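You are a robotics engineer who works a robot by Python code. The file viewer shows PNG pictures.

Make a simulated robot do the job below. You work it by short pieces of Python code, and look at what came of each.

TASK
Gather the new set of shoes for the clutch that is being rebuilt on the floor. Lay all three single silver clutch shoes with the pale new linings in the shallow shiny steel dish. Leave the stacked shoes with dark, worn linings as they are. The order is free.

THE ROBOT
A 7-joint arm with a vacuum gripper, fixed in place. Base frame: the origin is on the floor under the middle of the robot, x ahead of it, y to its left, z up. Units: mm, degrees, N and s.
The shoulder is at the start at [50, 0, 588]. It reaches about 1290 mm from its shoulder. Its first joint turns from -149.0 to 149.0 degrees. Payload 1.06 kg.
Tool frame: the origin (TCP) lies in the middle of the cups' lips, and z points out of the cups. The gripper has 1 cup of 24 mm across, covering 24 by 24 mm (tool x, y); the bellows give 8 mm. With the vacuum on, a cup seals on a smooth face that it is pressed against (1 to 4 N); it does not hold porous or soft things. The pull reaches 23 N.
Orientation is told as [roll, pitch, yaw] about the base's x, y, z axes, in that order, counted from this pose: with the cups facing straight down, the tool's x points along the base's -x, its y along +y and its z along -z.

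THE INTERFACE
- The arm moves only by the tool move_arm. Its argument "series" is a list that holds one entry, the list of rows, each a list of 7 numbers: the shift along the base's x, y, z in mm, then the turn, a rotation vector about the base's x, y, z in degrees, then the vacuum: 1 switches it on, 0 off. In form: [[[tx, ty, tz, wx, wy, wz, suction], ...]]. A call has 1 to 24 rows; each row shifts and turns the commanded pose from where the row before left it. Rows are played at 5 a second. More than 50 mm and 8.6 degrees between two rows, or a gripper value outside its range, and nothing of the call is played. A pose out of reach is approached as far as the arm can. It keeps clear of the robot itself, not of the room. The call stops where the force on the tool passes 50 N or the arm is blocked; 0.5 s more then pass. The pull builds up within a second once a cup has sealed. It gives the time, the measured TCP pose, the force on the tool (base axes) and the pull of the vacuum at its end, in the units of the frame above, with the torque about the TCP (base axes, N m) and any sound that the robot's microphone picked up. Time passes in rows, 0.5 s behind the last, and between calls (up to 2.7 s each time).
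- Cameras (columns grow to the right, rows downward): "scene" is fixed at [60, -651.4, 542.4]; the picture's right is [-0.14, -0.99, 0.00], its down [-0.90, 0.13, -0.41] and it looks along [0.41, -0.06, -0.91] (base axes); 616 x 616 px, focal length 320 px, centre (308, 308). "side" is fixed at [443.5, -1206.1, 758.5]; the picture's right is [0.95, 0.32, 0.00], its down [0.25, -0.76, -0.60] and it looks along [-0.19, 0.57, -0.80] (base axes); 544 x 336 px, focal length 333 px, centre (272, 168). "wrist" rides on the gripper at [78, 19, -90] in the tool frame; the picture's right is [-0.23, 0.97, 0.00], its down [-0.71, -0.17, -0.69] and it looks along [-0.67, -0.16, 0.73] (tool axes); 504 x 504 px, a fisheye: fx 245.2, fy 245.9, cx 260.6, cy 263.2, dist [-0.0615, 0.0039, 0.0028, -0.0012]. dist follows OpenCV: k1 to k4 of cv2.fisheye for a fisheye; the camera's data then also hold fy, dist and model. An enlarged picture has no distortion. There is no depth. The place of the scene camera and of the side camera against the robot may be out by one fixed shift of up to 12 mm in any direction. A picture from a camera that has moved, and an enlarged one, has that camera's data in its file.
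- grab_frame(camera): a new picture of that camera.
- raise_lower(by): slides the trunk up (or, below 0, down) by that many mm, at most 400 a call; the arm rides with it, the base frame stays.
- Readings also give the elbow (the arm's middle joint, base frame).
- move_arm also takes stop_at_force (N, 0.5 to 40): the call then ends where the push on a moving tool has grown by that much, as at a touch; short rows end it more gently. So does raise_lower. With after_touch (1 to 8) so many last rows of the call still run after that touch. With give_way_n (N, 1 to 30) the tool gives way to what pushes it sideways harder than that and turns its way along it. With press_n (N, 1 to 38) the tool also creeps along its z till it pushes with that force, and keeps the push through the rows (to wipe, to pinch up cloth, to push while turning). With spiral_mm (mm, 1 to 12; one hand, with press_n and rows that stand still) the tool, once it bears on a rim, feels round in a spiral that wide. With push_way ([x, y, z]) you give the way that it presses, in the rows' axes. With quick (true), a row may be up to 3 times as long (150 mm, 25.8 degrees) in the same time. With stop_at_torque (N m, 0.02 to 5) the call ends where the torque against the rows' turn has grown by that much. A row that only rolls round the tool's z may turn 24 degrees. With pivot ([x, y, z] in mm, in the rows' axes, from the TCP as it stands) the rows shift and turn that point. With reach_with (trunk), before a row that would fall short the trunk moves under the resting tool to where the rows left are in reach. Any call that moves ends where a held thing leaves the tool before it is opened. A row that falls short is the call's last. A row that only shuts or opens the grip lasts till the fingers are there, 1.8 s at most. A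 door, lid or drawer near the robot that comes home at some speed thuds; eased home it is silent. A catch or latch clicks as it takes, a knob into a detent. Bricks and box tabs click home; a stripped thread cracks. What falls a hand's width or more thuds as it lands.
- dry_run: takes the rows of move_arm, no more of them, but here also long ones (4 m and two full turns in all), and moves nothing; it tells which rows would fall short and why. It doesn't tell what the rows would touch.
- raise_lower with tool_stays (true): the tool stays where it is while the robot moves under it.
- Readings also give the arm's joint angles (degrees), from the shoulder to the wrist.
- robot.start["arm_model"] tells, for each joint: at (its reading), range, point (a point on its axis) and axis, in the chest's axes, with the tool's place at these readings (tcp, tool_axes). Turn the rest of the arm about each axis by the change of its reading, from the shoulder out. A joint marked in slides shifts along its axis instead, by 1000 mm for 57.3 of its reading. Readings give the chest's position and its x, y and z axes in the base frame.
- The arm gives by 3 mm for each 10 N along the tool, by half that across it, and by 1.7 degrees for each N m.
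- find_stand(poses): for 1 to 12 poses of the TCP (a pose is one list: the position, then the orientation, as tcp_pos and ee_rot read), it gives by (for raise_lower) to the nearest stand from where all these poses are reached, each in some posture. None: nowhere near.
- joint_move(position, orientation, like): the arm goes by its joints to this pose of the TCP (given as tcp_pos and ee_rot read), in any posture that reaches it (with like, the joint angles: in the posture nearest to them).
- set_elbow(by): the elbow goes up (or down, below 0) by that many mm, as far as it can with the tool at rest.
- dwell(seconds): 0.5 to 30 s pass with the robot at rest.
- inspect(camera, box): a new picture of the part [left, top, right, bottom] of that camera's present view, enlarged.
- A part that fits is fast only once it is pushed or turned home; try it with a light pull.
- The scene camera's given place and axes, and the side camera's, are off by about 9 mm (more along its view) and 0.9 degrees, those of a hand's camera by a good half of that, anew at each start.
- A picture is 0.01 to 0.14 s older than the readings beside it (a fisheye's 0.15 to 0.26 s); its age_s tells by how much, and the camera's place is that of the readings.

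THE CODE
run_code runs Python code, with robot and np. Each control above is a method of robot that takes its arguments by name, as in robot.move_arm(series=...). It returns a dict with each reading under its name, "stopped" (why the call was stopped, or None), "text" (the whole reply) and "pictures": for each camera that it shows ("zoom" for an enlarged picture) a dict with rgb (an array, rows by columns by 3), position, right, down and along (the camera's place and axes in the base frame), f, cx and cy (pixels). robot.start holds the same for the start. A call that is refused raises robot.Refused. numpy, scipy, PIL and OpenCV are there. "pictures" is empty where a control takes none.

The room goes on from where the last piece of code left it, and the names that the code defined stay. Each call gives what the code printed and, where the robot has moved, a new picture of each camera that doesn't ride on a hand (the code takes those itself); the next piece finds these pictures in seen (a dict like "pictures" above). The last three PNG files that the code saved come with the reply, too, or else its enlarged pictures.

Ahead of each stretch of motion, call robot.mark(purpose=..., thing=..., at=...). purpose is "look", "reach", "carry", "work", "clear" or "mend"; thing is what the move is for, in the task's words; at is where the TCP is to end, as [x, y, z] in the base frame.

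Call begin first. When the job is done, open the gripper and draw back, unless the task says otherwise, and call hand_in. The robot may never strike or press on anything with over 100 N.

Request:
begin()

```text
The code runs in /workdir/runs/start0.
t: 0.0
tcp_pos: [226.0, -652.2, 222.2]
ee_rot: [0.0, 0.0, 0.0]
wrist_force: [0.8, 0.9, -0.6]
moment: [-0.01, -0.04, -0.03]
pull: 0.1
joint angles: [74.8, 75.6, 6.5, 6.0, 0.0, -75.6, -74.8]
elbow: [202.0, -558.6, 438.2]
trunk travel left (down, up): [-83.0, 627.0]
chest position: [-0.5, 1.0, 587.4]
chest axes: [[1.0, 0.0002, 0.0], [-0.0002, 1.0, 0.0001], [0.0, -0.0001, 1.0]]
at 0 s; pictures: scene, side
```

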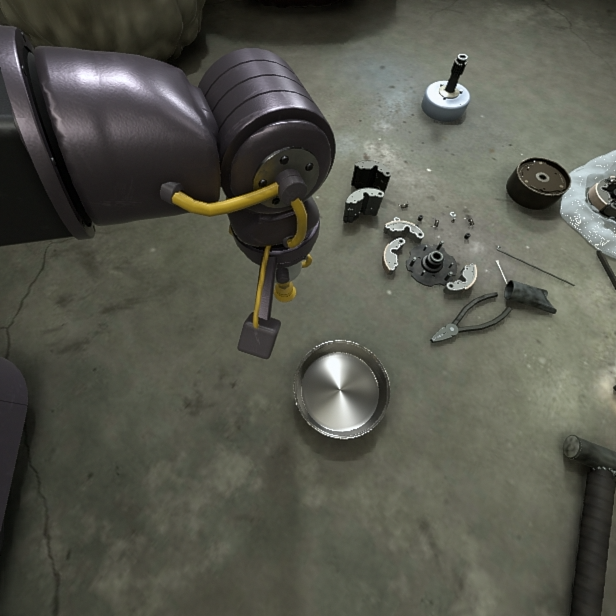

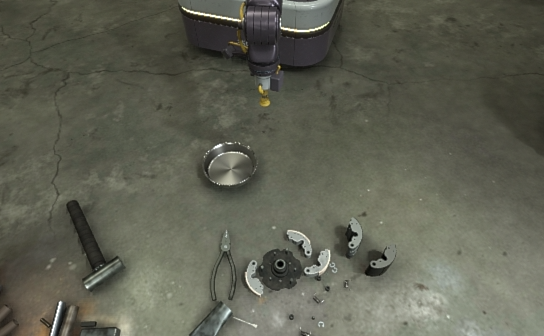

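```python
from PIL import Image
import cv2
print({k:v for k,v in robot.start.items() if k!='pictures'})
r=robot.inspect(camera="scene",box=[370,195,490,315]); z1=r['pictures']['zoom']; print({k:v for k,v in z1.items() if k!='rgb'},z1['rgb'].shape)
r=robot.inspect(camera="side",box=[235,215,345,305]); z2=r['pictures']['zoom']; print({k:v for k,v in z2.items() if k!='rgb'},z2['rgb'].shape)
r=robot.grab_frame(camera="wrist"); w0=r['pictures']['wrist']; print({k:v for k,v in w0.items() if k!='rgb'})
Image.fromarray(z1['rgb']).save('a.png');Image.fromarray(z2['rgb']).save('b.png');Image.fromarray(w0['rgb']).save('c.png')
```

```text
{'stopped': None, 'text': 't: 0.0\ntcp_pos: [226.0, -652.2, 222.2]\nee_rot: [0.0, 0.0, 0.0]\nwrist_force: [0.8, 0.9, -0.6]\nmoment: [-0.01, -0.04, -0.03]\npull: 0.1\njoint angles: [74.8, 75.6, 6.5, 6.0, 0.0, -75.6, -74.8]\nelbow: [202.0, -558.6, 438.2]\ntrunk travel left (down, up): [-83.0, 627.0]\nchest position: [-0.5, 1.0, 587.4]\nchest axes: [[1.0, 0.0002, 0.0], [-0.0002, 1.0, 0.0001], [0.0, -0.0001, 1.0]]', 't': 0.0, 'tcp_pos': [226.0, -652.2, 222.2], 'ee_rot': [0.0, 0.0, 0.0], 'wrist_force': [0.8, 0.9, -0.6], 'moment': [-0.01, -0.04, -0.03], 'pull': 0.1, 'joint angles': [74.8, 75.6, 6.5, 6.0, 0.0, -75.6, -74.8], 'elbow': [202.0, -558.6, 438.2], 'trunk travel left (down, up)': [-83.0, 627.0], 'chest position': [-0.5, 1.0, 587.4], 'chest axes': [[1.0, 0.0002, 0.0], [-0.0002, 1.0, 0.0001], [0.0, -0.0001, 1.0]], 'arm_model': {'at': [74.81, 75.63, 6.47, 5.99, 0.0, -75.62, -74.82], 'range': [[-147.0, 147.0], [38.0, 138.0], [0.0, 18.0], [0.0, 18.0], [-164.0, 164.0], [-115.0, 115.0], [-172.0, 172.0]], 'point': [[50.0, 0.0, -129.9], [50.0, 0.0, 0.1], [170.1, -442.2, -117.3], [201.7, -558.6, -148.2], [201.7, -558.6, -148.2], [227.0, -652.0, -173.1],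 [227.0, -652.0, -238.1]], 'axis': [[0.0, -0.0001, -1.0], [-0.9651, -0.262, 0.0], [0.2538, -0.9349, -0.2482], [0.2538, -0.9349, -0.2482], [0.2538, -0.9349, -0.2482], [-0.9651, -0.262, 0.0001], [0.0, -0.0001, -1.0]], 'slides': [False, False, True, True, False, False, False], 'tcp': [227.0, -652.1, -366.1], 'tool_axes': [[-1.0, -0.0002, 0.0], [-0.0002, 1.0, -0.0001], [0.0, -0.0001, -1.0]]}}
{'position': array([  60. , -651.4,  542.4]), 'right': array([-0.1387, -0.9903,  0.    ]), 'down': array([-0.9031,  0.1265, -0.4104]), 'along': array([ 0.4065, -0.0569, -0.9119]), 'f': 1642.2, 'cx': -318.3, 'cy': 580.1, 'age_s': 0.087} (616, 616, 3)
{'position': array([  443.5, -1206.1,   758.5]), 'right': array([0.9481, 0.318 , 0.    ]), 'down': array([ 0.2534, -0.7555, -0.6042]), 'along': array([-0.1921,  0.5728, -0.7968]), 'f': 1244.7, 'cx': 204.8, 'cy': -175.5, 'age_s': 0.112} (336, 544, 3)
{'position': array([ 147.2, -632.6,  310.8]), 'right': array([ 2.343e-01,  9.721e-01, -2.000e-04]), 'down': array([ 0.7091, -0.1707,  0.6842]), 'along': array([ 0.665 , -0.1605, -0.7294]), 'f': 245.2, 'cx': 260.6, 'cy': 263.2, 'fy': 245.9, 'dist': array([-0.0615,  0.0039,  0.0028, -0.0012]), 'model': 'fisheye', 'age_s': 0.182}
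at 0 s; pictures: a.png, b.png, c.png
```

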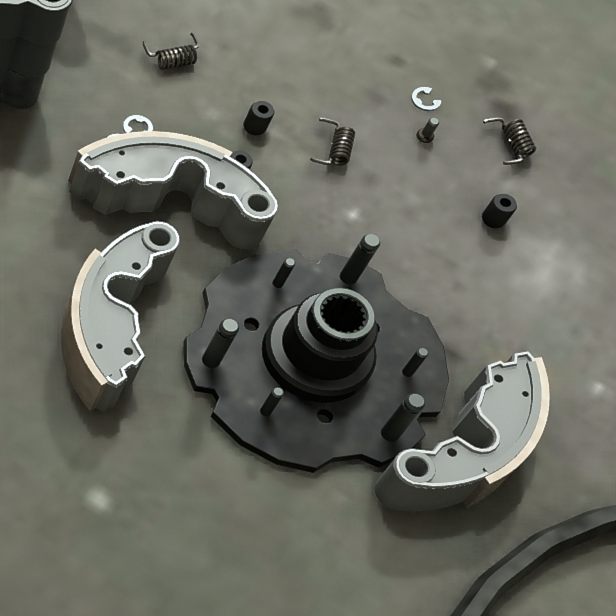

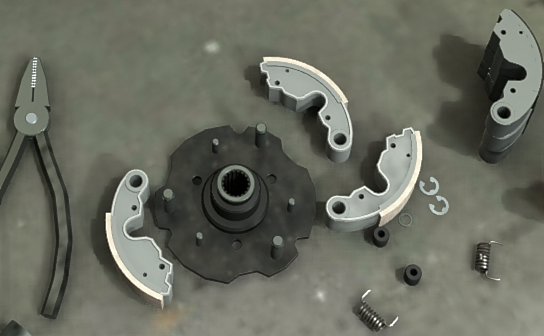

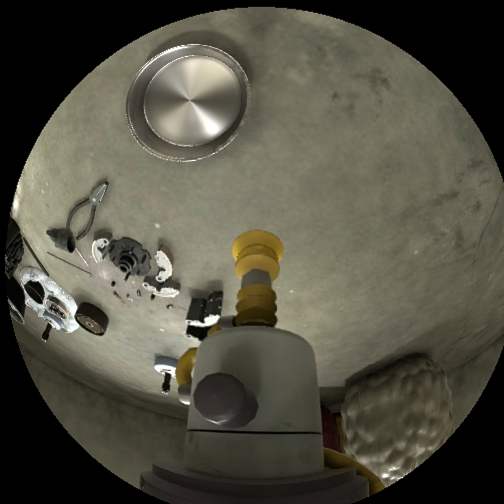

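```python
def ray(p,u,v):
    if p.get('model')=='fisheye':
        K=np.array([[p['f'],0,p['cx']],[0,p['fy'],p['cy']],[0,0,1.]])
        x,y=cv2.fisheye.undistortPoints(np.array([[[u,v]]],float),K,np.array(p['dist'],float))[0,0]
    else:
        x=(u-p['cx'])/p['f'];y=(v-p['cy'])/p['f']
    d=x*np.array(p['right'])+y*np.array(p['down'])+np.array(p['along'])
    return np.array(p['position'],float),d/np.linalg.norm(d)
def hit(p,u,v,z):
    o,d=ray(p,u,v);return o+d*(z-o[2])/d[2]
def tri(*obs):
    A=np.zeros((3,3));b=np.zeros(3);rs=[ray(*o) for o in obs]
    for o,d in rs:
        M=np.eye(3)-np.outer(d,d);A+=M;b+=M@o
    X=np.linalg.solve(A,b)
    return X.round(1),[round(float(np.linalg.norm(np.cross(X-o,d))),1) for o,d in rs]
def proj(p,X):
    X=np.atleast_2d(X)-np.array(p['position'])
    c=np.stack([X@np.array(p['right']),X@np.array(p['down']),X@np.array(p['along'])],1)
    if p.get('model')=='fisheye':
        r=np.hypot(c[:,0],c[:,1]);th=np.arctan2(r,c[:,2]);k=p['dist']
        td=th*(1+k[0]*th**2+k[1]*th**4+k[2]*th**6+k[3]*th**8)
        return np.stack([p['cx']+p['f']*td*c[:,0]/r,p['cy']+p['fy']*td*c[:,1]/r],1)
    return np.stack([p['cx']+p['f']*c[:,0]/c[:,2],p['cy']+p['f']*c[:,1]/c[:,2]],1)
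for n,a,b in [('A pivot',(159,237),(340,139)),('B pivot',(258,203),(339,207)),('C pivot',(415,466),(135,181)),('hub',(343,312),(236,183)),('A h',(99.5,346),(287,71)),('B h',(122,153),(409,155)),('C h',(525,394),(145,274)),('clip',(426,98),(0,0))][:-1]:
    print(n,tri((z1,*a),(z2,*b)))
zs={}
for n,box in [('A',[372,232,417,277]),('B',[381,207,427,253]),('C',[438,255,484,301])]:
    zs[n]=robot.inspect(camera="scene",box=box)['pictures']['zoom']
    Image.fromarray(zs[n]['rgb']).save(n+'.png')
```

```text
A pivot (array([ 419.2, -884.8,   16.1]), [6.2, 6.2])
B pivot (array([ 429.5, -927.2,   16.3]), [6.4, 6.4])
C pivot (array([ 307. , -950.5,   17. ]), [5.6, 5.6])
hub (array([ 367.3, -937.3,   29.9]), [5.9, 5.9])
A h (array([ 374.5, -850.2,   15.1]), [6.2, 6.2])
B h (array([ 462.4, -881.2,   14.6]), [6.6, 6.6])
C h (array([  331.6, -1001.2,    15.5]), [6.0, 6.0])
at 0 s; pictures: A.png, B.png, C.png
```

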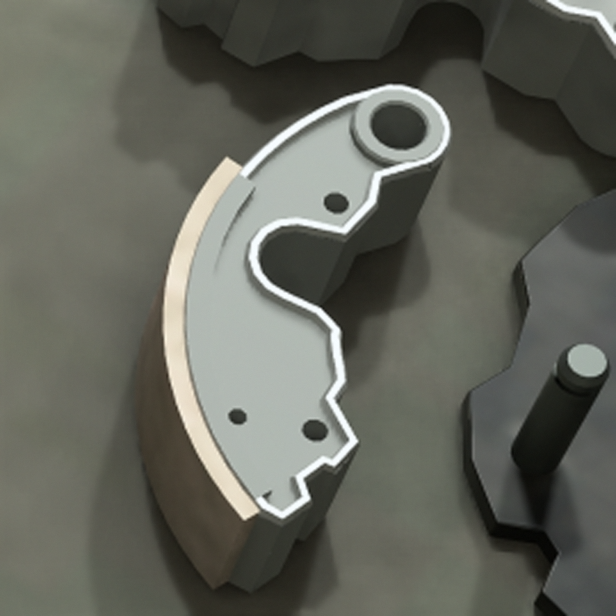

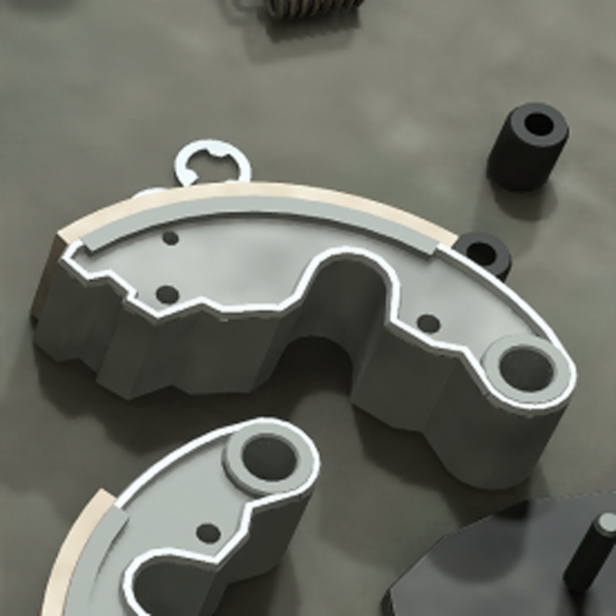

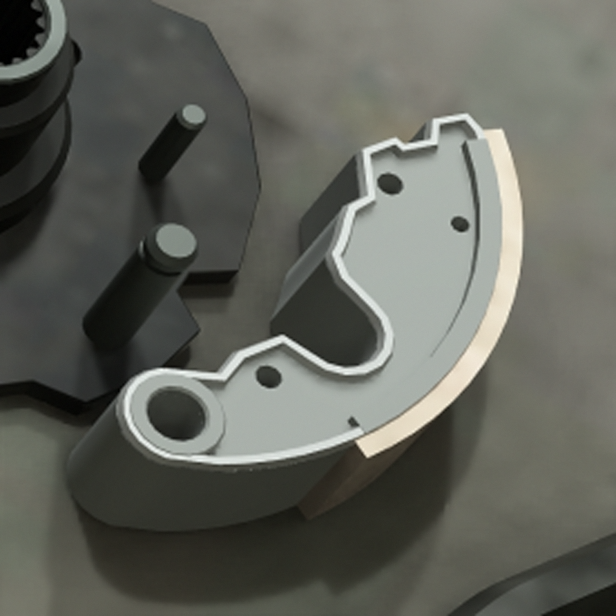

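```python
cs=robot.inspect(camera="scene",box=[260,265,310,315])['pictures']['zoom']
cd=robot.inspect(camera="side",box=[240,85,290,116])['pictures']['zoom']
cw=robot.inspect(camera="wrist",box=[215,210,305,300])['pictures']['zoom']
T0=np.array([226.0,-652.2,222.2])
def circ(c,r,n=36):
    a=np.linspace(0,2*np.pi,n,endpoint=False);return np.array(c)+np.stack([r*np.cos(a),r*np.sin(a),0*a],1)
def draw(p,pts,name,col=(255,0,0)):
    im=p['rgb'].copy()
    for u,v in proj(p,pts): cv2.circle(im,(int(round(u)),int(round(v))),1,col,-1)
    Image.fromarray(im).save(name)
for p,n in [(cs,'a'),(cd,'b'),(cw,'c')]:
    draw(p,np.vstack([circ(T0,12),T0]),n+'.png');print(proj(p,T0),{k:v for k,v in p.items() if k!='rgb'})
```

```text
[[347.68103104 325.83386768]] {'position': array([  60. , -651.4,  542.4]), 'right': array([-0.1387, -0.9903,  0.    ]), 'down': array([-0.9031,  0.1265, -0.4104]), 'along': array([ 0.4065, -0.0569, -0.9119]), 'f': 3941.2, 'cx': 591.4, 'cy': 529.8, 'age_s': 0.087}
[[209.71028517 212.34729321]] {'position': array([  443.5, -1206.1,   758.5]), 'right': array([0.9481, 0.318 , 0.    ]), 'down': array([ 0.2534, -0.7555, -0.6042]), 'along': array([-0.1921,  0.5728, -0.7968]), 'f': 3613.7, 'cx': 347.9, 'cy': 899.6, 'age_s': 0.112}
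[[248.96851823 283.34923836]] {'position': array([ 147.2, -632.6,  310.8]), 'right': array([ 2.343e-01,  9.721e-01, -2.000e-04]), 'down': array([ 0.7091, -0.1707,  0.6842]), 'along': array([ 0.665 , -0.1605, -0.7294]), 'f': 1328.8, 'cx': 255.3, 'cy': 298.8, 'age_s': 0.182}
at 0 s; pictures: a.png, b.png, c.png
```

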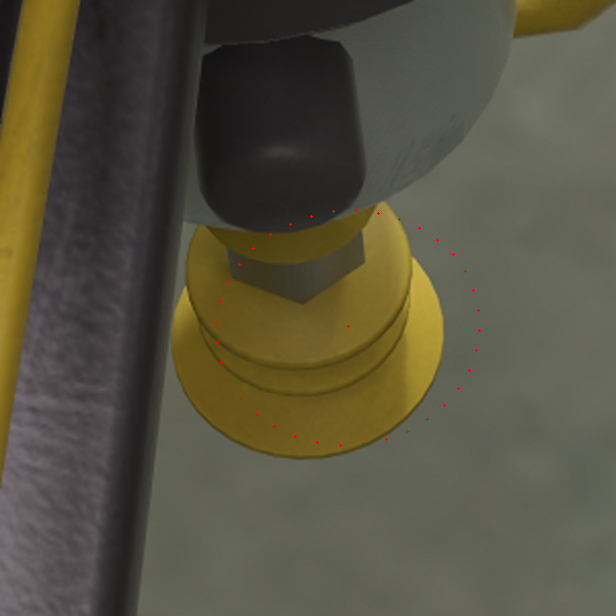

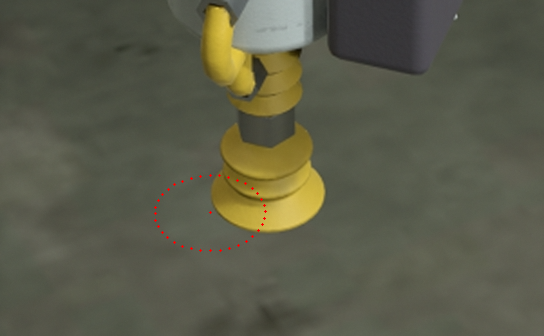

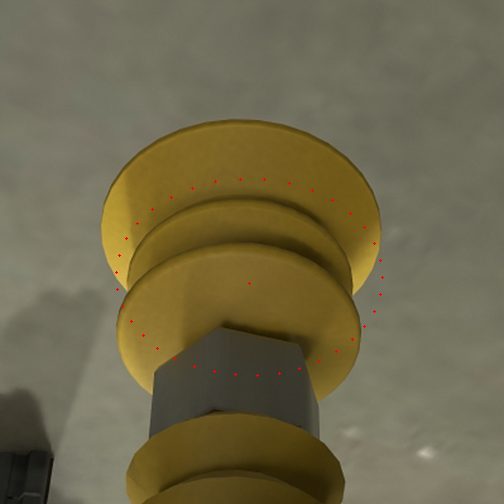

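```python
wz0=robot.inspect(camera="wrist",box=[85,215,195,325])['pictures']['zoom']
ds=robot.inspect(camera="scene",box=[282,330,402,450])['pictures']['zoom']
dd=robot.inspect(camera="side",box=[185,135,280,195])['pictures']['zoom']
for p,n in [(wz0,'d'),(ds,'e'),(dd,'f')]:
    Image.fromarray(p['rgb']).save(n+'.png')
```

```text
at 0 s; pictures: d.png, e.png, f.png
```

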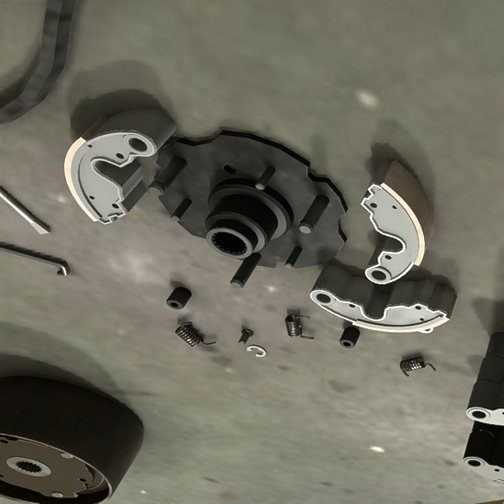

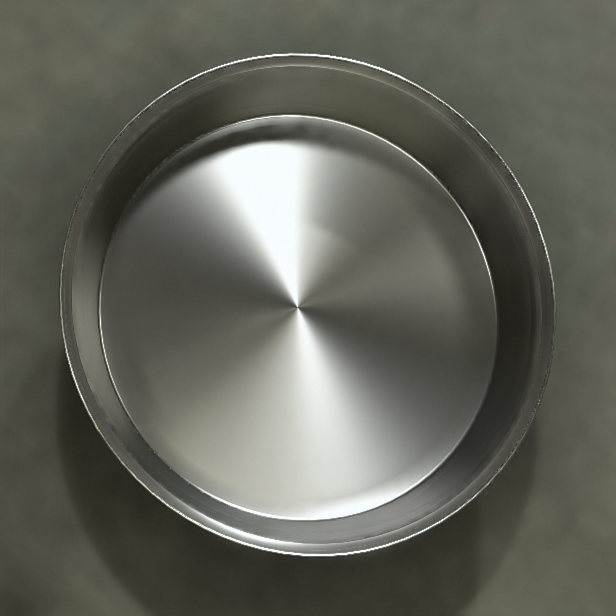

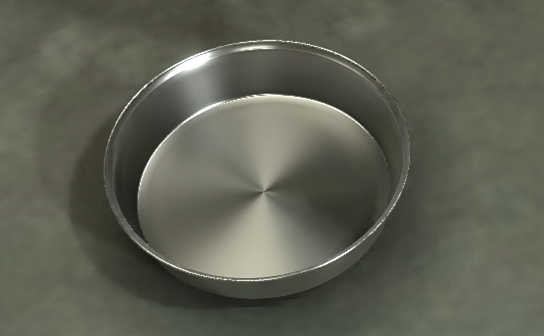

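```python
from scipy.spatial.transform import Rotation as Rot
from scipy.optimize import least_squares
def tiles(cam,boxes): return [robot.inspect(camera=cam,box=b)['pictures']['zoom'] for b in boxes]
ts=tiles('scene',[[x,y,x+206,y+206] for x in (0,205,410) for y in (0,205,410)])
td=tiles('side',[[x,y,x+182,y+112] for x in (0,181,362) for y in (0,112,224)])
tw=tiles('wrist',[[x,y,x+150,y+150] for x in (30,170,310) for y in (20,120,220)])
def rect(ps,x0,x1,y0,y1,res,z=0):
    # rows: x decreasing, cols: y decreasing
    xs=np.arange(x1,x0,-res);ys=np.arange(y1,y0,-res)
    X,Y=np.meshgrid(xs,ys,indexing='ij');P=np.stack([X.ravel(),Y.ravel(),np.full(X.size,float(z))],1)
    out=np.zeros(X.shape+(3,),np.uint8)
    for p in ps:
        uv=proj(p,P).reshape(X.shape+(2,)).astype(np.float32)
        h,w=p['rgb'].shape[:2]
        front=((P-np.array(p['position']))@np.array(p['along'])>0).reshape(X.shape)
        m=(uv[...,0]>1)&(uv[...,0]<w-1)&(uv[...,1]>1)&(uv[...,1]<h-1)&front
        im=cv2.remap(p['rgb'],uv[...,0]-.5,uv[...,1]-.5,cv2.INTER_CUBIC)
        out[m]=im[m]
    return out
RS=rect(ts,-200,800,-1200,-300,1);RD=rect(td,-200,800,-1200,-300,1);RW=rect(tw,-200,800,-1200,-300,1)
for im,n in [(RS,'a'),(RD,'b'),(RW,'c')]: Image.fromarray(im).save(n+'.png')
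print({k:v for k,v in tw[0].items() if k!='rgb'})
```

```text
{'position': array([ 147.2, -632.6,  310.8]), 'right': array([ 2.343e-01,  9.721e-01, -2.000e-04]), 'down': array([ 0.7091, -0.1707,  0.6842]), 'along': array([ 0.665 , -0.1605, -0.7294]), 'f': 283.4, 'cx': 607.6, 'cy': 607.6, 'age_s': 0.182}
at 0 s; pictures: a.png, b.png, c.png
```

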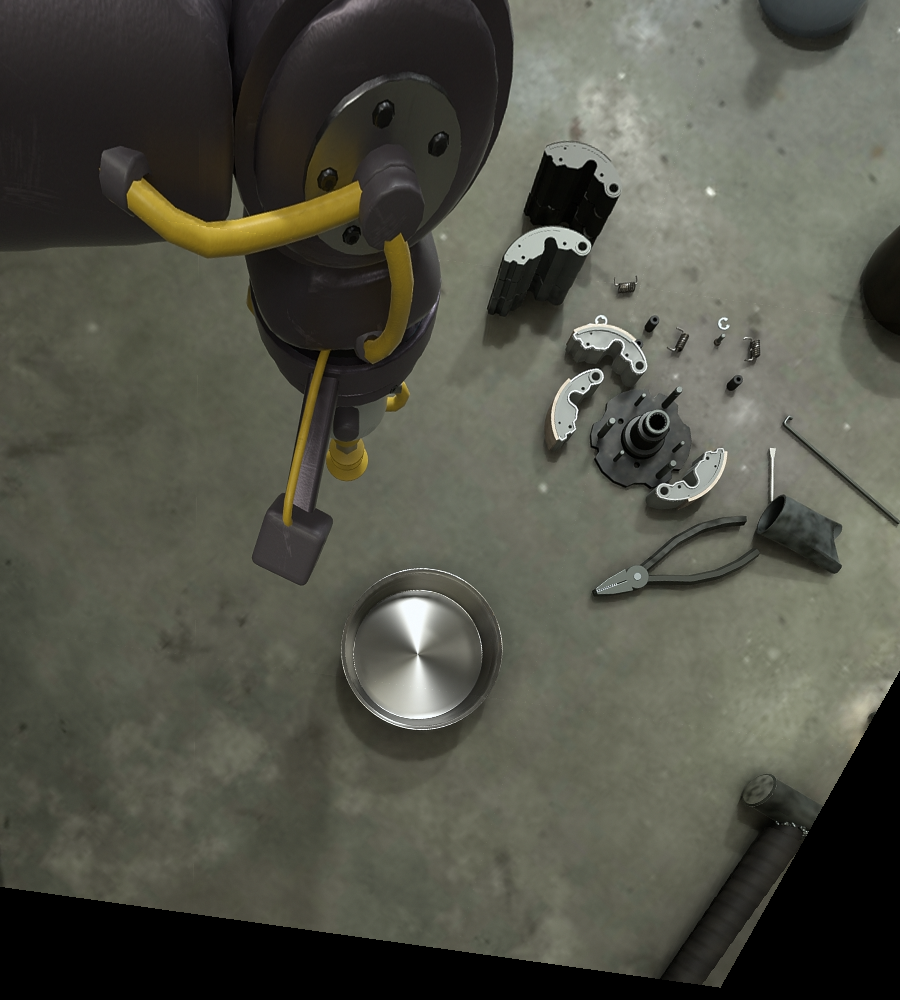

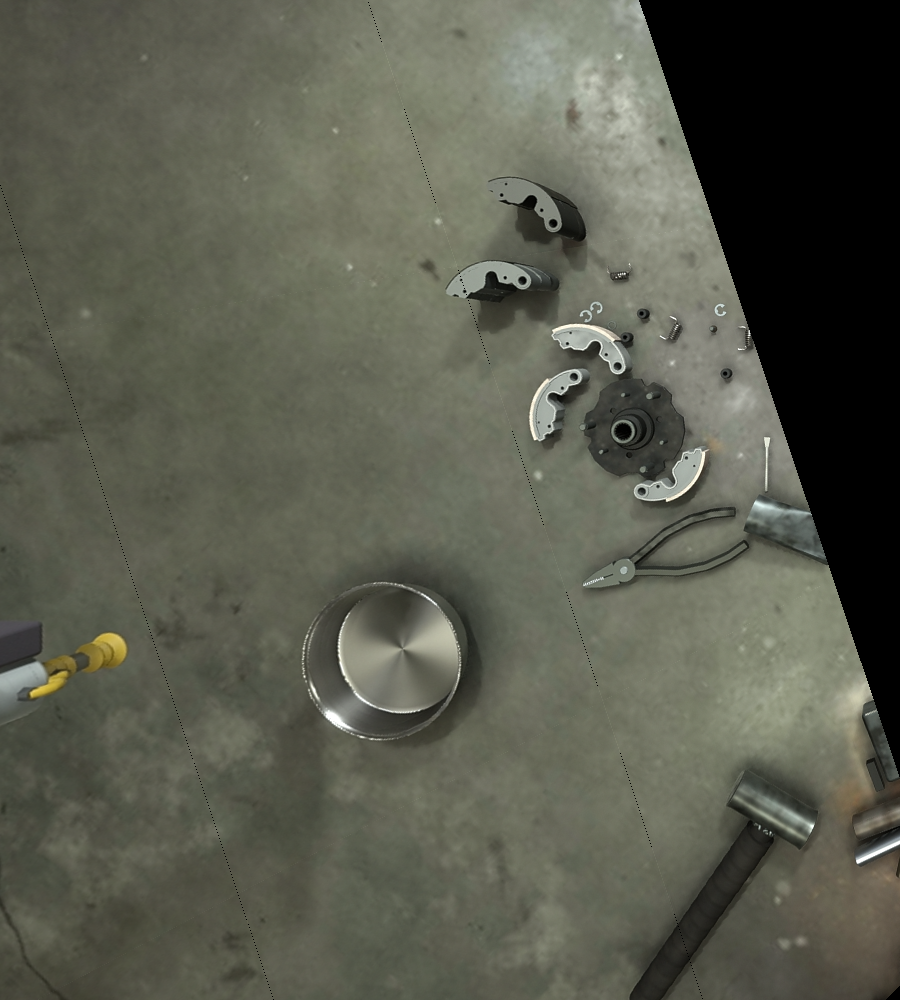

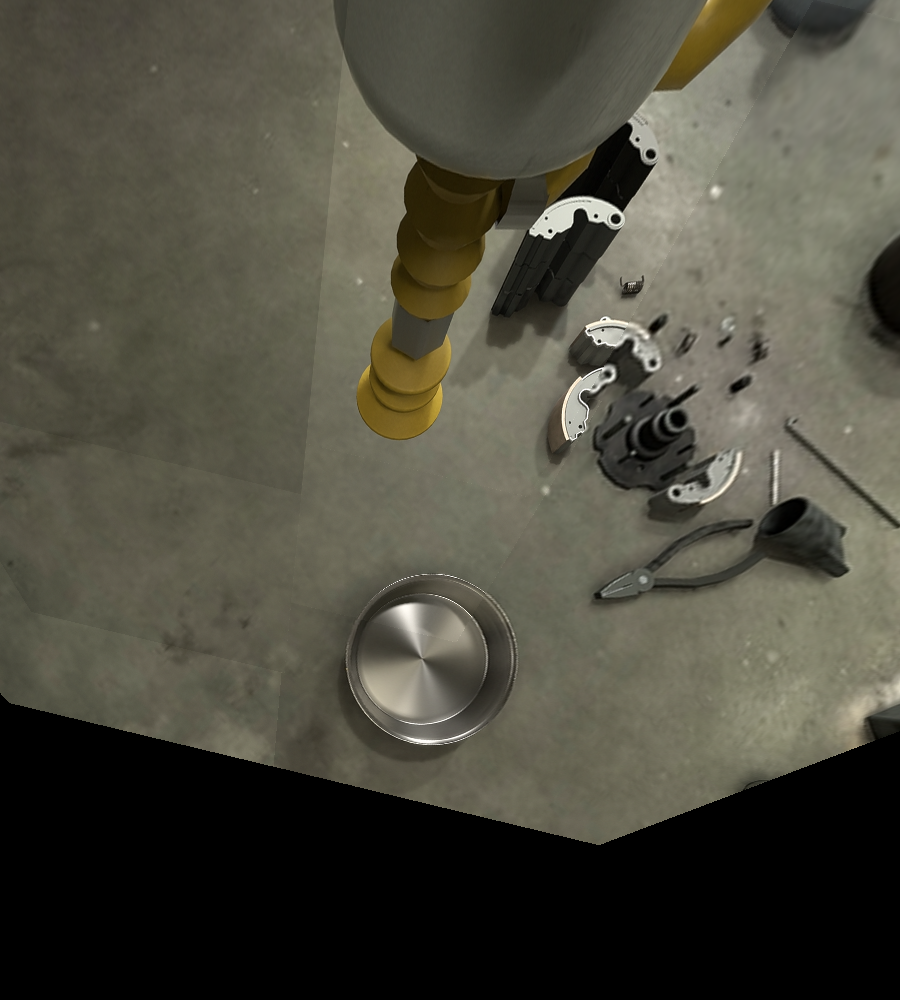

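```python
def hp(im):
    g=cv2.cvtColor(im,cv2.COLOR_RGB2GRAY).astype(np.float32)
    return cv2.GaussianBlur(g,(0,0),1.5)-cv2.GaussianBlur(g,(0,0),9)
def match(A,B,half=22,sr=24,step=30,thr=.8):
    a,b=hp(A),hp(B);out=[]
    ga=cv2.cvtColor(A,cv2.COLOR_RGB2GRAY);gb=cv2.cvtColor(B,cv2.COLOR_RGB2GRAY)
    m=half+sr
    for i in range(m,a.shape[0]-m,step):
        for j in range(m,a.shape[1]-m,step):
            if ga[i-half:i+half,j-half:j+half].min()<48: continue
            t=a[i-half:i+half+1,j-half:j+half+1]
            if t.std()>7: continue
            c=cv2.matchTemplate(b[i-m:i+m+1,j-m:j+m+1],t,cv2.TM_CCOEFF_NORMED)
            y,x=np.unravel_index(c.argmax(),c.shape)
            if c[y,x]<thr or y in(0,2*sr) or x in (0,2*sr): continue
            dy=.5*(c[y-1,x]-c[y+1,x])/(c[y-1,x]-2*c[y,x]+c[y+1,x]);dx=.5*(c[y,x-1]-c[y,x+1])/(c[y,x-1]-2*c[y,x]+c[y,x+1])
            out.append((i,j,i+y-sr+dy,j+x-sr+dx,c[y,x]))
    return np.array(out)
mSD=match(RS,RD);mSW=match(RS,RW);mDW=match(RD,RW)
print(len(mSD),len(mSW),len(mDW))
def Rm(p): return np.stack([p['right'],p['down'],p['along']],1).astype(float)
def corr(p,e):
    R=Rm(p);q=dict(p);q['position']=np.array(p['position'])+R@e[:3];R2=R@Rot.from_rotvec(np.radians(e[3:6])).as_matrix()
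    q['right'],q['down'],q['along']=R2.T;return q
def camdirs(p,P): 
    d=(P-np.array(p['position']))@Rm(p);return d/np.linalg.norm(d,axis=1,keepdims=True)
def fl(q,dc,z=0):
    d=dc@Rm(q).T;o=q['position'];return o+d*((z-o[2])/d[:,2:3])
def W(i,j): return np.stack([800-i,-300-j,0*i],1)
base={'s':z1,'d':z2,'w':wz0}
pairs=[(a,b,camdirs(base[a],W(m[:,0],m[:,1])),camdirs(base[b],W(m[:,2],m[:,3]))) for a,b,m in [('s','d',mSD),('s','w',mSW),('d','w',mDW)]]
# cup outline
def cup_edge(p):
    im=p['rgb'].astype(float);m=((im[...,0]+im[...,1])/2-im[...,2]>0.45*(im[...,0]+im[...,1])/2)&(im[...,0]>40)
    m=cv2.morphologyEx(m.astype(np.uint8),cv2.MORPH_OPEN,np.ones((3,3)))
    c=np.vstack([x[:,0] for x in cv2.findContours(m,cv2.RETR_EXTERNAL,cv2.CHAIN_APPROX_NONE)[0]])
    return c+.5
e=cup_edge(cs);e=e[(e[:,1]>305)&(e[:,0]>165)];Es=cv2.fitEllipse(e.astype(np.float32))
e=cup_edge(cd);e=e[(e[:,1]>175)];Ed=cv2.fitEllipse(e.astype(np.float32))
e=cup_edge(cw);e=e[(e[:,1]<275)];Ew=cv2.fitEllipse(e.astype(np.float32))
print(Es,Ed,Ew)
for p in (cs,cd,cw): print(cv2.fitEllipse(proj(p,circ(T0,12)).astype(np.float32)))
```

```text
302 252 246
((307.7872619628906, 337.51788330078125), (241.7508544921875, 271.64434814453125), 83.46442413330078) ((268.06671142578125, 193.4081268310547), (77.60051727294922, 113.61071014404297), 88.85828399658203) ((241.11505126953125, 228.3345489501953), (216.86534118652344, 279.5655212402344), 91.4398422241211)
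((347.63543701171875, 327.439453125), (234.0203399658203, 263.5222473144531), 83.83771514892578)
((209.69851684570312, 212.69403076171875), (75.18209075927734, 110.34942626953125), 88.31619262695312)
((248.94166564941406, 276.6347961425781), (196.58094787597656, 265.986083984375), 90.3302993774414)
at 0 s; pictures: none, as the robot has not moved
```

```python
cupE={}
e=cup_edge(cs);cupE['s']=(cs,e[(e[:,1]>305)&(e[:,0]>165)][::12])
e=cup_edge(cd);cupE['d']=(cd,e[(e[:,1]>175)][::6])
e=cup_edge(cw);cupE['w']=(cw,e[(e[:,1]<275)][::12])
pts={'Ap':[('s',z1,159,237),('d',z2,340,139),('w',wz0,378.5,274.5)],
'Bp':[('s',z1,258,203),('d',z2,339,207),('w',wz0,323,298)],
'Cp':[('s',z1,415,466),('d',z2,135,181),('w',wz0,138,145)],
'hub':[('s',z1,343,312),('d',z2,236,183),('w',wz0,229,243)],
'dish':[('s',ds,298,308),('d',dd,264,191)]}
def res(x):
    E={'s':x[0:6],'d':x[6:12],'w':x[12:18]};r=[]
    for a,b,da,db in pairs:
        r.append(((fl(corr(base[a],E[a]),da)-fl(corr(base[b],E[b]),db))[:,:2]).ravel()/.8)
    for k,(p,e) in cupE.items():
        q=corr(p,E[k]);P=np.array([hit(q,u,v,T0[2]+x[19]) for u,v in e])
        r.append((np.linalg.norm(P[:,:2]-T0[:2],axis=1)-x[18])/.4)
    for i,(n,obs) in enumerate(pts.items()):
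        X=x[20+3*i:23+3*i]
        for k,p,u,v in obs: r.append((proj(corr(p,E[k]),X)[0]-[u+.5,v+.5])/1.)
    r+= [x[0:3]/10,x[3:6]/.8,x[6:9]/10,x[9:12]/.8,x[12:15]/4,x[15:18]/.4,[(x[18]-12.2)/.3,(x[19]-.4)/.4]]
    return np.concatenate(r)
x0=np.concatenate([np.zeros(18),[12.2,0]]+[tri(*[o[1:] for o in obs])[0] for obs in pts.values()])
sol=least_squares(res,x0,loss='soft_l1');x=sol.x
np.set_printoptions(suppress=True,precision=2)
print(x[:18].reshape(3,6),x[18:20],x[20:].reshape(-1,3),np.median(abs(sol.fun)))
print(np.sqrt(np.diag(np.linalg.inv(sol.jac.T@sol.jac))));print(sol.fun[-48:])
E={'s':x[0:6].copy(),'d':x[6:12].copy(),'w':x[12:18].copy()}
```

```text
[[ -21.15   69.38  536.65    0.3     0.28    0.09]
 [ -29.16  -14.2   919.81    0.24   -0.26    0.15]
 [  -0.44 -146.29  269.56    0.09   -0.2    -0.28]] [   0.58 -212.15] [[ 234.48 -663.08    0.87]
 [ 234.94 -665.      0.89]
 [ 229.45 -666.05    0.88]
 [ 232.15 -665.45    1.47]
 [ 222.33 -655.26    0.54]] 0.02107276892435686
[0.27 0.71 5.58 0.28 0.32 0.37 0.32 0.31 9.58 0.28 0.33 0.33 0.08 1.56
 2.77 0.2  0.3  0.31 0.14 2.2  1.86 2.39 0.2  1.96 2.81 0.2  0.77 3.04
 0.2  1.35 2.91 0.33 0.81 0.68 0.13]
[   0.06    0.09   -0.07    0.03    0.15    0.17   -0.3    -0.34   -0.53
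    0.2    -0.09   -0.12    0.33   -0.04    0.99   -0.24   -0.05   -0.5
    0.04    0.46    0.08    0.04    0.1     0.62   -0.27   -0.27   -0.69
    0.16   -2.11    6.94   53.67    0.38    0.34    0.11   -2.92   -1.42
   91.98    0.3    -0.33    0.19   -0.11  -36.57   67.39    0.23   -0.49
   -0.7   -38.73 -531.39]
at 0 s; pictures: none, as the robot has not moved
```

```python
def rob(r): return np.sign(r)*np.sqrt(np.log1p(r*r))
def res(x):
    E={'s':x[0:6],'d':x[6:12],'w':x[12:18]};r=[]
    for a,b,da,db in pairs:
        qa,qb=corr(base[a],E[a]),corr(base[b],E[b])
        d=camdirs(qa,fl(qb,db))-da
        r.append(rob(d.ravel()/.001))
    for k,(p,e) in cupE.items():
        q=corr(p,E[k]);P=np.array([hit(q,u,v,T0[2]+x[19]) for u,v in e])
        r.append((np.linalg.norm(P[:,:2]-T0[:2],axis=1)-x[18])/.4)
    for i,(n,obs) in enumerate(pts.items()):
        X=x[20+3*i:23+3*i]
        for k,p,u,v in obs: r.append((proj(corr(p,E[k]),X)[0]-[u+.5,v+.5])/1.)
    r+= [x[0:3]/10,x[3:6]/.8,x[6:9]/10,x[9:12]/.8,x[12:15]/4,x[15:18]/.4,[(x[18]-12.2)/.3,(x[19]-.4)/.4]]
    return np.concatenate(r)
sol=least_squares(res,x0);x=sol.x
print(x[:18].reshape(3,6),x[18:20],x[20:].reshape(-1,3),np.median(abs(sol.fun)))
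print(np.sqrt(np.diag(np.linalg.inv(sol.jac.T@sol.jac))));print(sol.fun[-48:])
E={'s':x[0:6].copy(),'d':x[6:12].copy(),'w':x[12:18].copy()}
```

```text
[[ 2.69  1.93 -3.22  0.45  0.18 -0.05]
 [-8.37  7.39 -8.46  0.12 -0.3   0.04]
 [ 1.13  4.77  0.92  0.13 -0.21 -0.37]] [12.49  0.27] [[ 415.08 -893.85   19.43]
 [ 425.5  -936.46   19.9 ]
 [ 303.33 -959.93   19.79]
 [ 363.43 -946.67   32.81]
 [ 144.89 -720.92   12.  ]] 0.08326408289505571
[0.91 0.25 1.04 0.02 0.13 0.28 3.24 0.29 1.78 0.02 0.19 0.24 0.42 0.29
 0.52 0.02 0.21 0.22 0.06 0.39 1.4  1.17 0.59 1.61 1.25 0.56 1.68 0.81
 0.55 1.63 1.   0.54 0.49 0.54 0.74]
[ 0.1   0.12 -0.17  0.05  0.27  0.26 -0.18 -0.29 -0.61  0.22  0.15 -0.01
  0.68  0.09  0.91 -0.43  0.24 -0.45  0.2   0.48  0.   -0.    0.33  0.62
 -0.38 -0.38 -0.84  0.23  0.27  0.19 -0.32  0.56  0.23 -0.07 -0.84  0.74
 -0.85  0.15 -0.38  0.05  0.28  1.19  0.23  0.32 -0.53 -0.92  0.97 -0.31]
at 0 s; pictures: none, as the robot has not moved
```

```python
def topview(p,c,half,res_,z,marks=(),name=None,grid=10):
    im=rect([p],c[0]-half,c[0]+half,c[1]-half,c[1]+half,res_,z).copy()
    def px(x,y): return (int(round((c[1]+half-y)/res_)),int(round((c[0]+half-x)/res_)))
    for gx in np.arange(np.ceil((c[0]-half)/grid)*grid,c[0]+half,grid):
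        cv2.putText(im,str(int(gx)),(2,px(gx,0)[1]+4),0,.4,(0,255,255),1)
        for gy in np.arange(np.ceil((c[1]-half)/grid)*grid,c[1]+half,grid):
            cv2.circle(im,px(gx,gy),1,(0,255,255),-1)
    for gy in np.arange(np.ceil((c[1]-half)/grid)*grid,c[1]+half,grid): cv2.putText(im,str(int(gy)),(px(0,gy)[0]-18,12),0,.4,(0,255,255),1)
    for m in marks:
        cv2.circle(im,px(m[0],m[1]),int(round((m[2] if len(m)>2 else 12)/res_)),(255,0,0),1,cv2.LINE_AA);cv2.circle(im,px(m[0],m[1]),2,(255,0,0),-1)
    if name: Image.fromarray(im).save(name)
    return im
cen={'A':(390,-870),'B':(450,-905),'C':(320,-985)}
for n in 'ABC': topview(corr(zs[n],E['s']),cen[n],50,.125,19.3,name=n+'.png')
def fitcirc(obs,x0):
    def f(x):
        return [np.linalg.norm(hit(p,u,v,x[2])[:2]-x[:2])-x[3] for p,uv in obs for u,v in uv]
    s=least_squares(f,x0);return s.x,np.abs(s.fun).max()
qs,qd,qw=corr(ds,E['s']),corr(dd,E['d']),corr(w0,E['w'])
print('rim',fitcirc([(qs,[(300,54),(61,305),(555,315),(315,556)]),(qd,[(272,40),(104,172),(410,152),(245,281)])],[145,-720,40,75]))
print('bottom',fitcirc([(qs,[(293,116),(100,310),(497,325),(303,520)]),(qd,[(270,95),(137,200),(200,111)])],[145,-720,5,65]))
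print(tri((qs,298.5,308.5),(qd,264.5,191.5),(qw,190.5,100)))
```

```text
rim (array([ 145.03, -720.88,   42.29,   74.79]), np.float64(0.2306191586568076))
bottom (array([ 144.79, -720.89,   12.86,   63.22]), np.float64(0.5014043576020271))
(array([ 145. , -720.5,   11.5]), [0.6, 0.2, 0.4])
at 0 s; pictures: A.png, B.png, C.png
```

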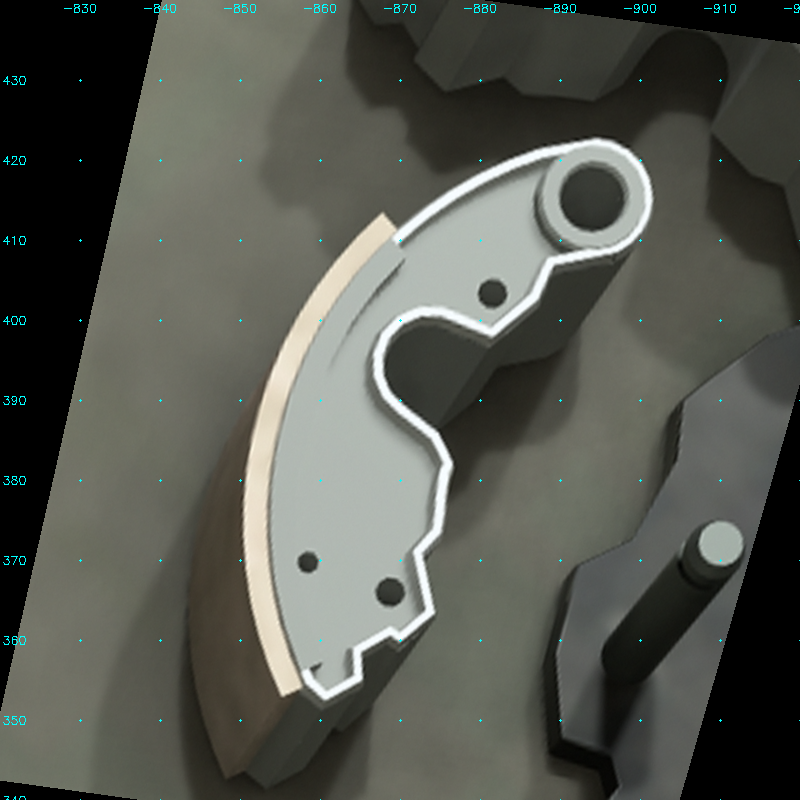

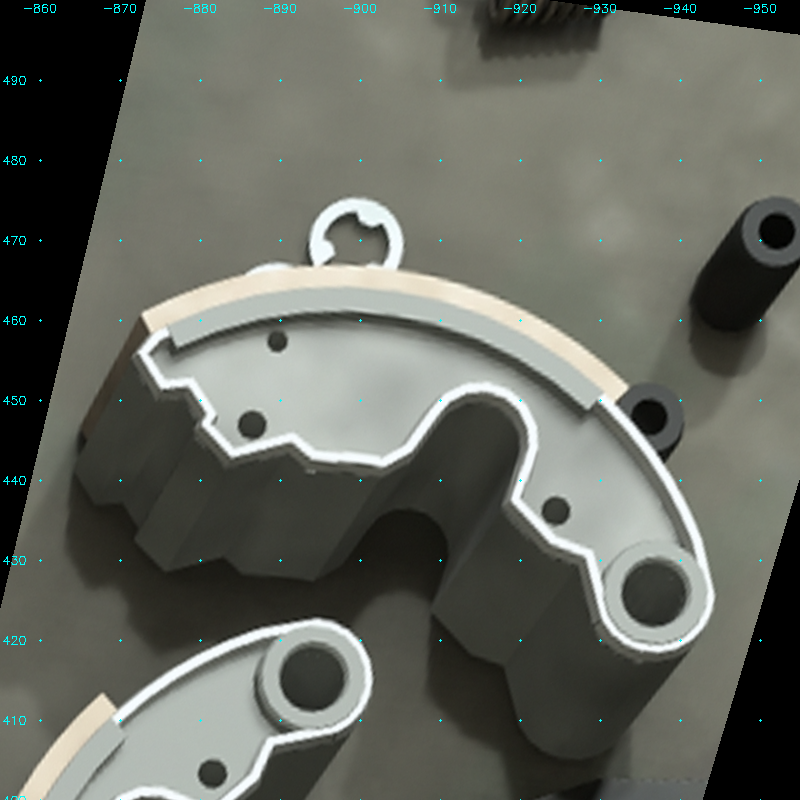

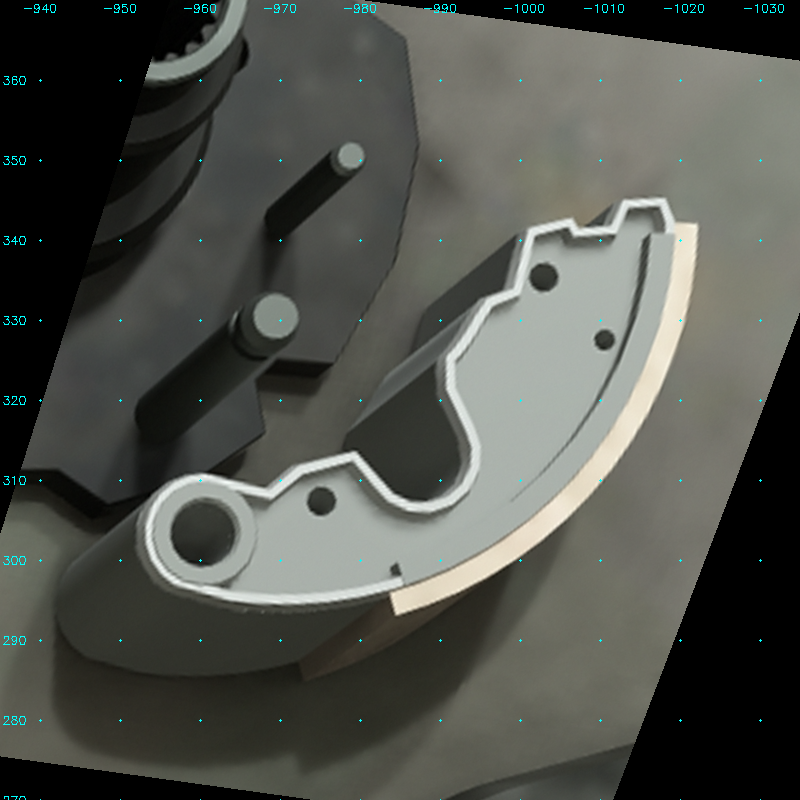

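```python
ol=np.array([(383,212),(397,231),(440,198),(490,168),(540,149),(597,138),(625,146),(645,168),(653,197),(645,228),(620,252),(555,265),(540,300),(493,338),(455,322),(425,317),(398,328),(384,360),(395,392),(440,430),(453,463),(442,532),(422,553),(434,613),(400,642),(392,638),(362,654),(362,681),(326,700),(303,686),(283,696),(262,640),(248,580),(243,520),(244,485),(248,450),(255,420),(265,390),(292,330),(332,268)],float)
def mm(n,p): p=np.array(p,float);return np.stack([cen[n][0]+50-p[:,1]/8,cen[n][1]+50-p[:,0]/8],1)
OL=mm('A',ol)
H={'A':mm('A',[(594,197),(492,293),(308,562),(390,591)]),'B':mm('B',[(654,592),(556,510),(277,341),(252,424)]),'C':mm('C',[(203,532),(321,500),(604,339),(543,276)])}
def sd(poly,P):
    c=poly.astype(np.float32).reshape(-1,1,2);return np.array([cv2.pointPolygonTest(c,(float(a),float(b)),True) for a,b in P])
G=np.array([(a,b) for a in np.arange(370,390,.2) for b in np.arange(-870,-858,.2)]);d=sd(OL,G);print(G[d.argmax()],d.max())
M=cv2.moments(OL.astype(np.float32));print('com',M['m10']/M['m00'],M['m01']/M['m00'])
# top-level corners: pivot, lining ends
K={'A':mm('A',[(594,197),(383,212),(283,696),(434,613)]),'B':mm('B',[(654,592),(629,388),(141,317),(231,461)]),'C':mm('C',[(203,532),(396,616),(698,224),(528,229)])}
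def R2(a): a=np.radians(a);return np.array([[np.cos(a),-np.sin(a)],[np.sin(a),np.cos(a)]])
def rigid(P,Q):
    p,q=P-P.mean(0),Q-Q.mean(0);a=np.degrees(np.arctan2((p[:,0]*q[:,1]-p[:,1]*q[:,0]).sum(),(p*q).sum()));return a,Q.mean(0)-R2(a)@P.mean(0)
gA=np.array([379.6,-863.9]);ang={};grip={}
for n in 'ABC':
    a,t=rigid(K['A'],K[n]);ang[n]=a;grip[n]=R2(a)@gA+t;print(n,a,grip[n],np.abs(K['A']@R2(a).T+t-K[n]).max())
L=OL-gA
Ld=np.vstack([np.linspace(L[i],L[(i+1)%len(L)],2,endpoint=False) for i in range(len(L))])
DC=np.array([145,-720.8])
from scipy.optimize import minimize
def polys(v): return [Ld@R2(ang[n]+v[3*i+2]).T+v[3*i:3*i+2] for i,n in enumerate('ABC')]
def clear(v):
    P=polys(v);c=[63-np.linalg.norm(p,axis=1).max() for p in P]
    for i,j in[(0,1),(0,2),(1,2)]: c.append(min(-sd(P[i],P[j]).max(),-sd(P[j],P[i]).max()))
    return np.array(c)
rng=np.random.default_rng(0);out=[]
import time;t0=time.time()
while time.time()-t0<25:
    v=np.concatenate([[*rng.uniform(-35,35,2),rng.uniform(-40,40)] for _ in range(3)]+[[0]])
    s=minimize(lambda v:-v[9]+.0003*(v[2:9:3]**2).sum(),v,constraints={'type':'ineq','fun':lambda v:clear(v)-v[9]},method='SLSQP',options={'maxiter':60,'eps':.02})
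    out.append((-clear(s.x).min()+.0003*(s.x[2:9:3]**2).sum(),s.x))
out.sort(key=lambda o:o[0]);print(len(out))
im=np.full((600,900,3),255,np.uint8)
for k,(f,v) in enumerate(out[:6]):
    print(f,v,clear(v));o=np.array([150+300*(k%3),150+300*(k//3)]);cv2.circle(im,tuple(map(int,o)),126,(0,0,0),1)
    for p,c in zip(polys(v),[(255,0,0),(0,160,0),(0,0,255)]): cv2.polylines(im,[(o-2*p[:,::-1]).astype(np.int32)],True,c,1)
Image.fromarray(im).save('a.png')
print(robot.find_stand(poses=[[*grip[n],18,0,0,0] for n in 'ABC']+[[145,-720,30,0,0,0]])['text'])
```

```text
[ 379.2 -863.2] 12.637746338207059
com 389.88049611398964 -869.9644987046632
A 0.0 [ 379.6 -863.9] 0.0
B -86.4707410129362 [ 453.67 -899.46] 0.42054420496526745
C 153.84813117553753 [  322.01 -1003.1 ] 0.333156438356923
37
-8.687978312076082 [ -6.24  25.99 -38.37  38.59  -5.28  -0.05 -29.54 -27.53 -12.1    9.2 ] [ 9.2   9.2   9.19  9.17  9.2  12.47]
-7.422270213995069 [ 11.74  40.08  -6.87  12.62  -7.71  -0.15 -35.46  -7.63 -32.48   7.8 ] [7.77 7.8  7.8  7.75 8.01 7.8 ]
-6.386965719036973 [-31.4   -3.93 -25.33  41.04  -6.86  -2.71  12.87  25.16  53.92   7.54] [7.45 7.54 7.54 7.54 7.54 7.55]
-5.661796049306509 [  0.95  -6.24  29.02  -0.91  32.99 -35.63 -15.69 -40.16  15.07   6.36] [6.36 6.36 6.37 6.36 6.36 6.36]
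-2.7433632404760235 [  5.37  -3.97 -37.48 -33.8   13.83  28.15  34.1   13.18  11.24   3.44] [ 3.44  3.44  3.44  3.44  3.44 24.59]
-0.13938827580631302 [-17.25  33.26  -9.32  -8.47  -6.98  31.84  39.06  -8.12 -23.44   0.65] [ 0.65  0.65  0.63  0.64  0.65 16.72]
by: None
at 0 s; pictures: scene, side, a.png
```

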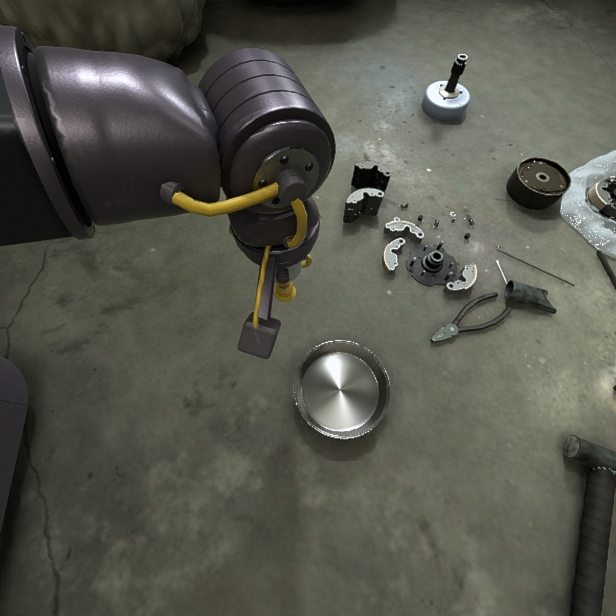

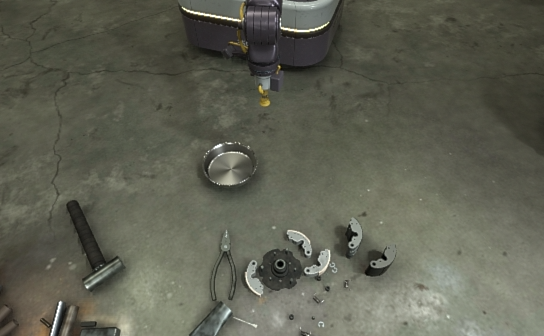

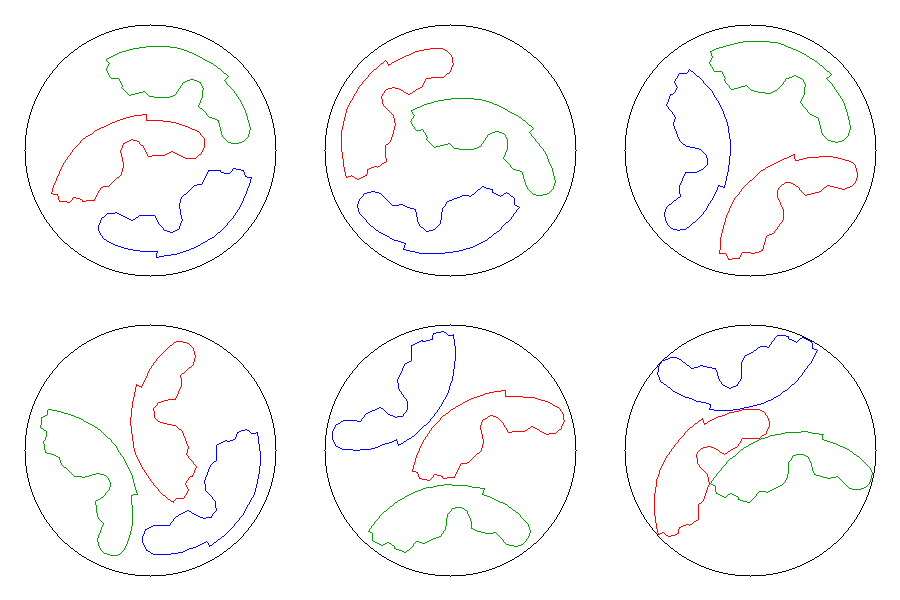

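```python
lay=out[0][1]
for n,p in [(n,[*grip[n],15]) for n in 'ABC']+[('dish',[145,-720,26])]+[('d'+n,[*(DC+lay[3*i:3*i+2]),26]) for i,n in enumerate('ABC')]:
    print(n,robot.find_stand(poses=[[*map(float,p),0,0,0]])['text'])
    print(robot.dry_run(series=[[[*map(float,np.array(p)-T0),0,0,0,0]]])['text'])
```

```text
A by: 0.0
every row is in reach
B by: None
every row is in reach
C by: None
every row is in reach
dish by: 0.0
every row is in reach
dA by: 0.0
every row is in reach
dB by: 0.0
every row is in reach
dC by: 0.0
every row is in reach
at 0 s; pictures: scene, side
```

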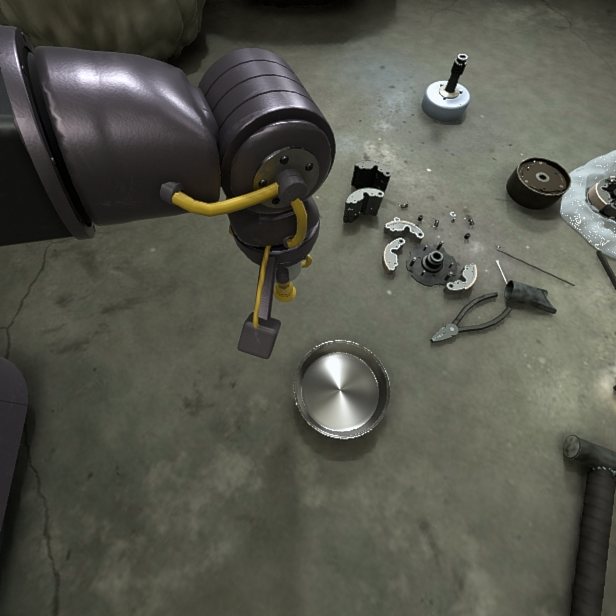

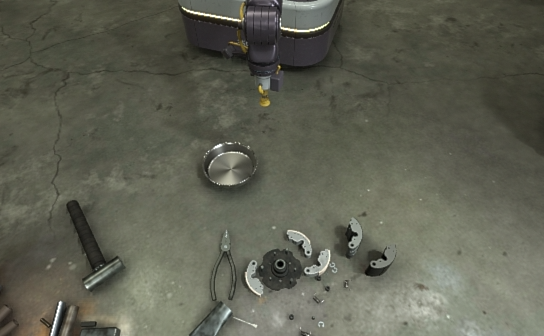

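```python
for ex in (3,8,15,25):
    u=grip['C']-[50,0];u/=np.linalg.norm(u)
    p=np.array([*(grip['C']+ex*u),13])
    print(ex,robot.dry_run(series=[[[*map(float,p-T0),0,0,0,0]]])['text'])
```

```text
3 every row is in reach
8 every row is in reach
15 would fall short: row 1 (row 1: joint 3, 4 at its end (1 is at the shoulder); short by 10.0 mm and 0.0 degrees; the last pose is in reach with the trunk moved by -50.0 mm; with reach_with the robot looks for a place from which the rows are in reach)
25 would fall short: row 1 (row 1: joint 3, 4 at its end (1 is at the shoulder); short by 19.0 mm and 0.0 degrees; no clear posture reaches the last pose from here; with reach_with the robot looks for a place from which the rows are in reach)
at 0 s; pictures: scene, side
```

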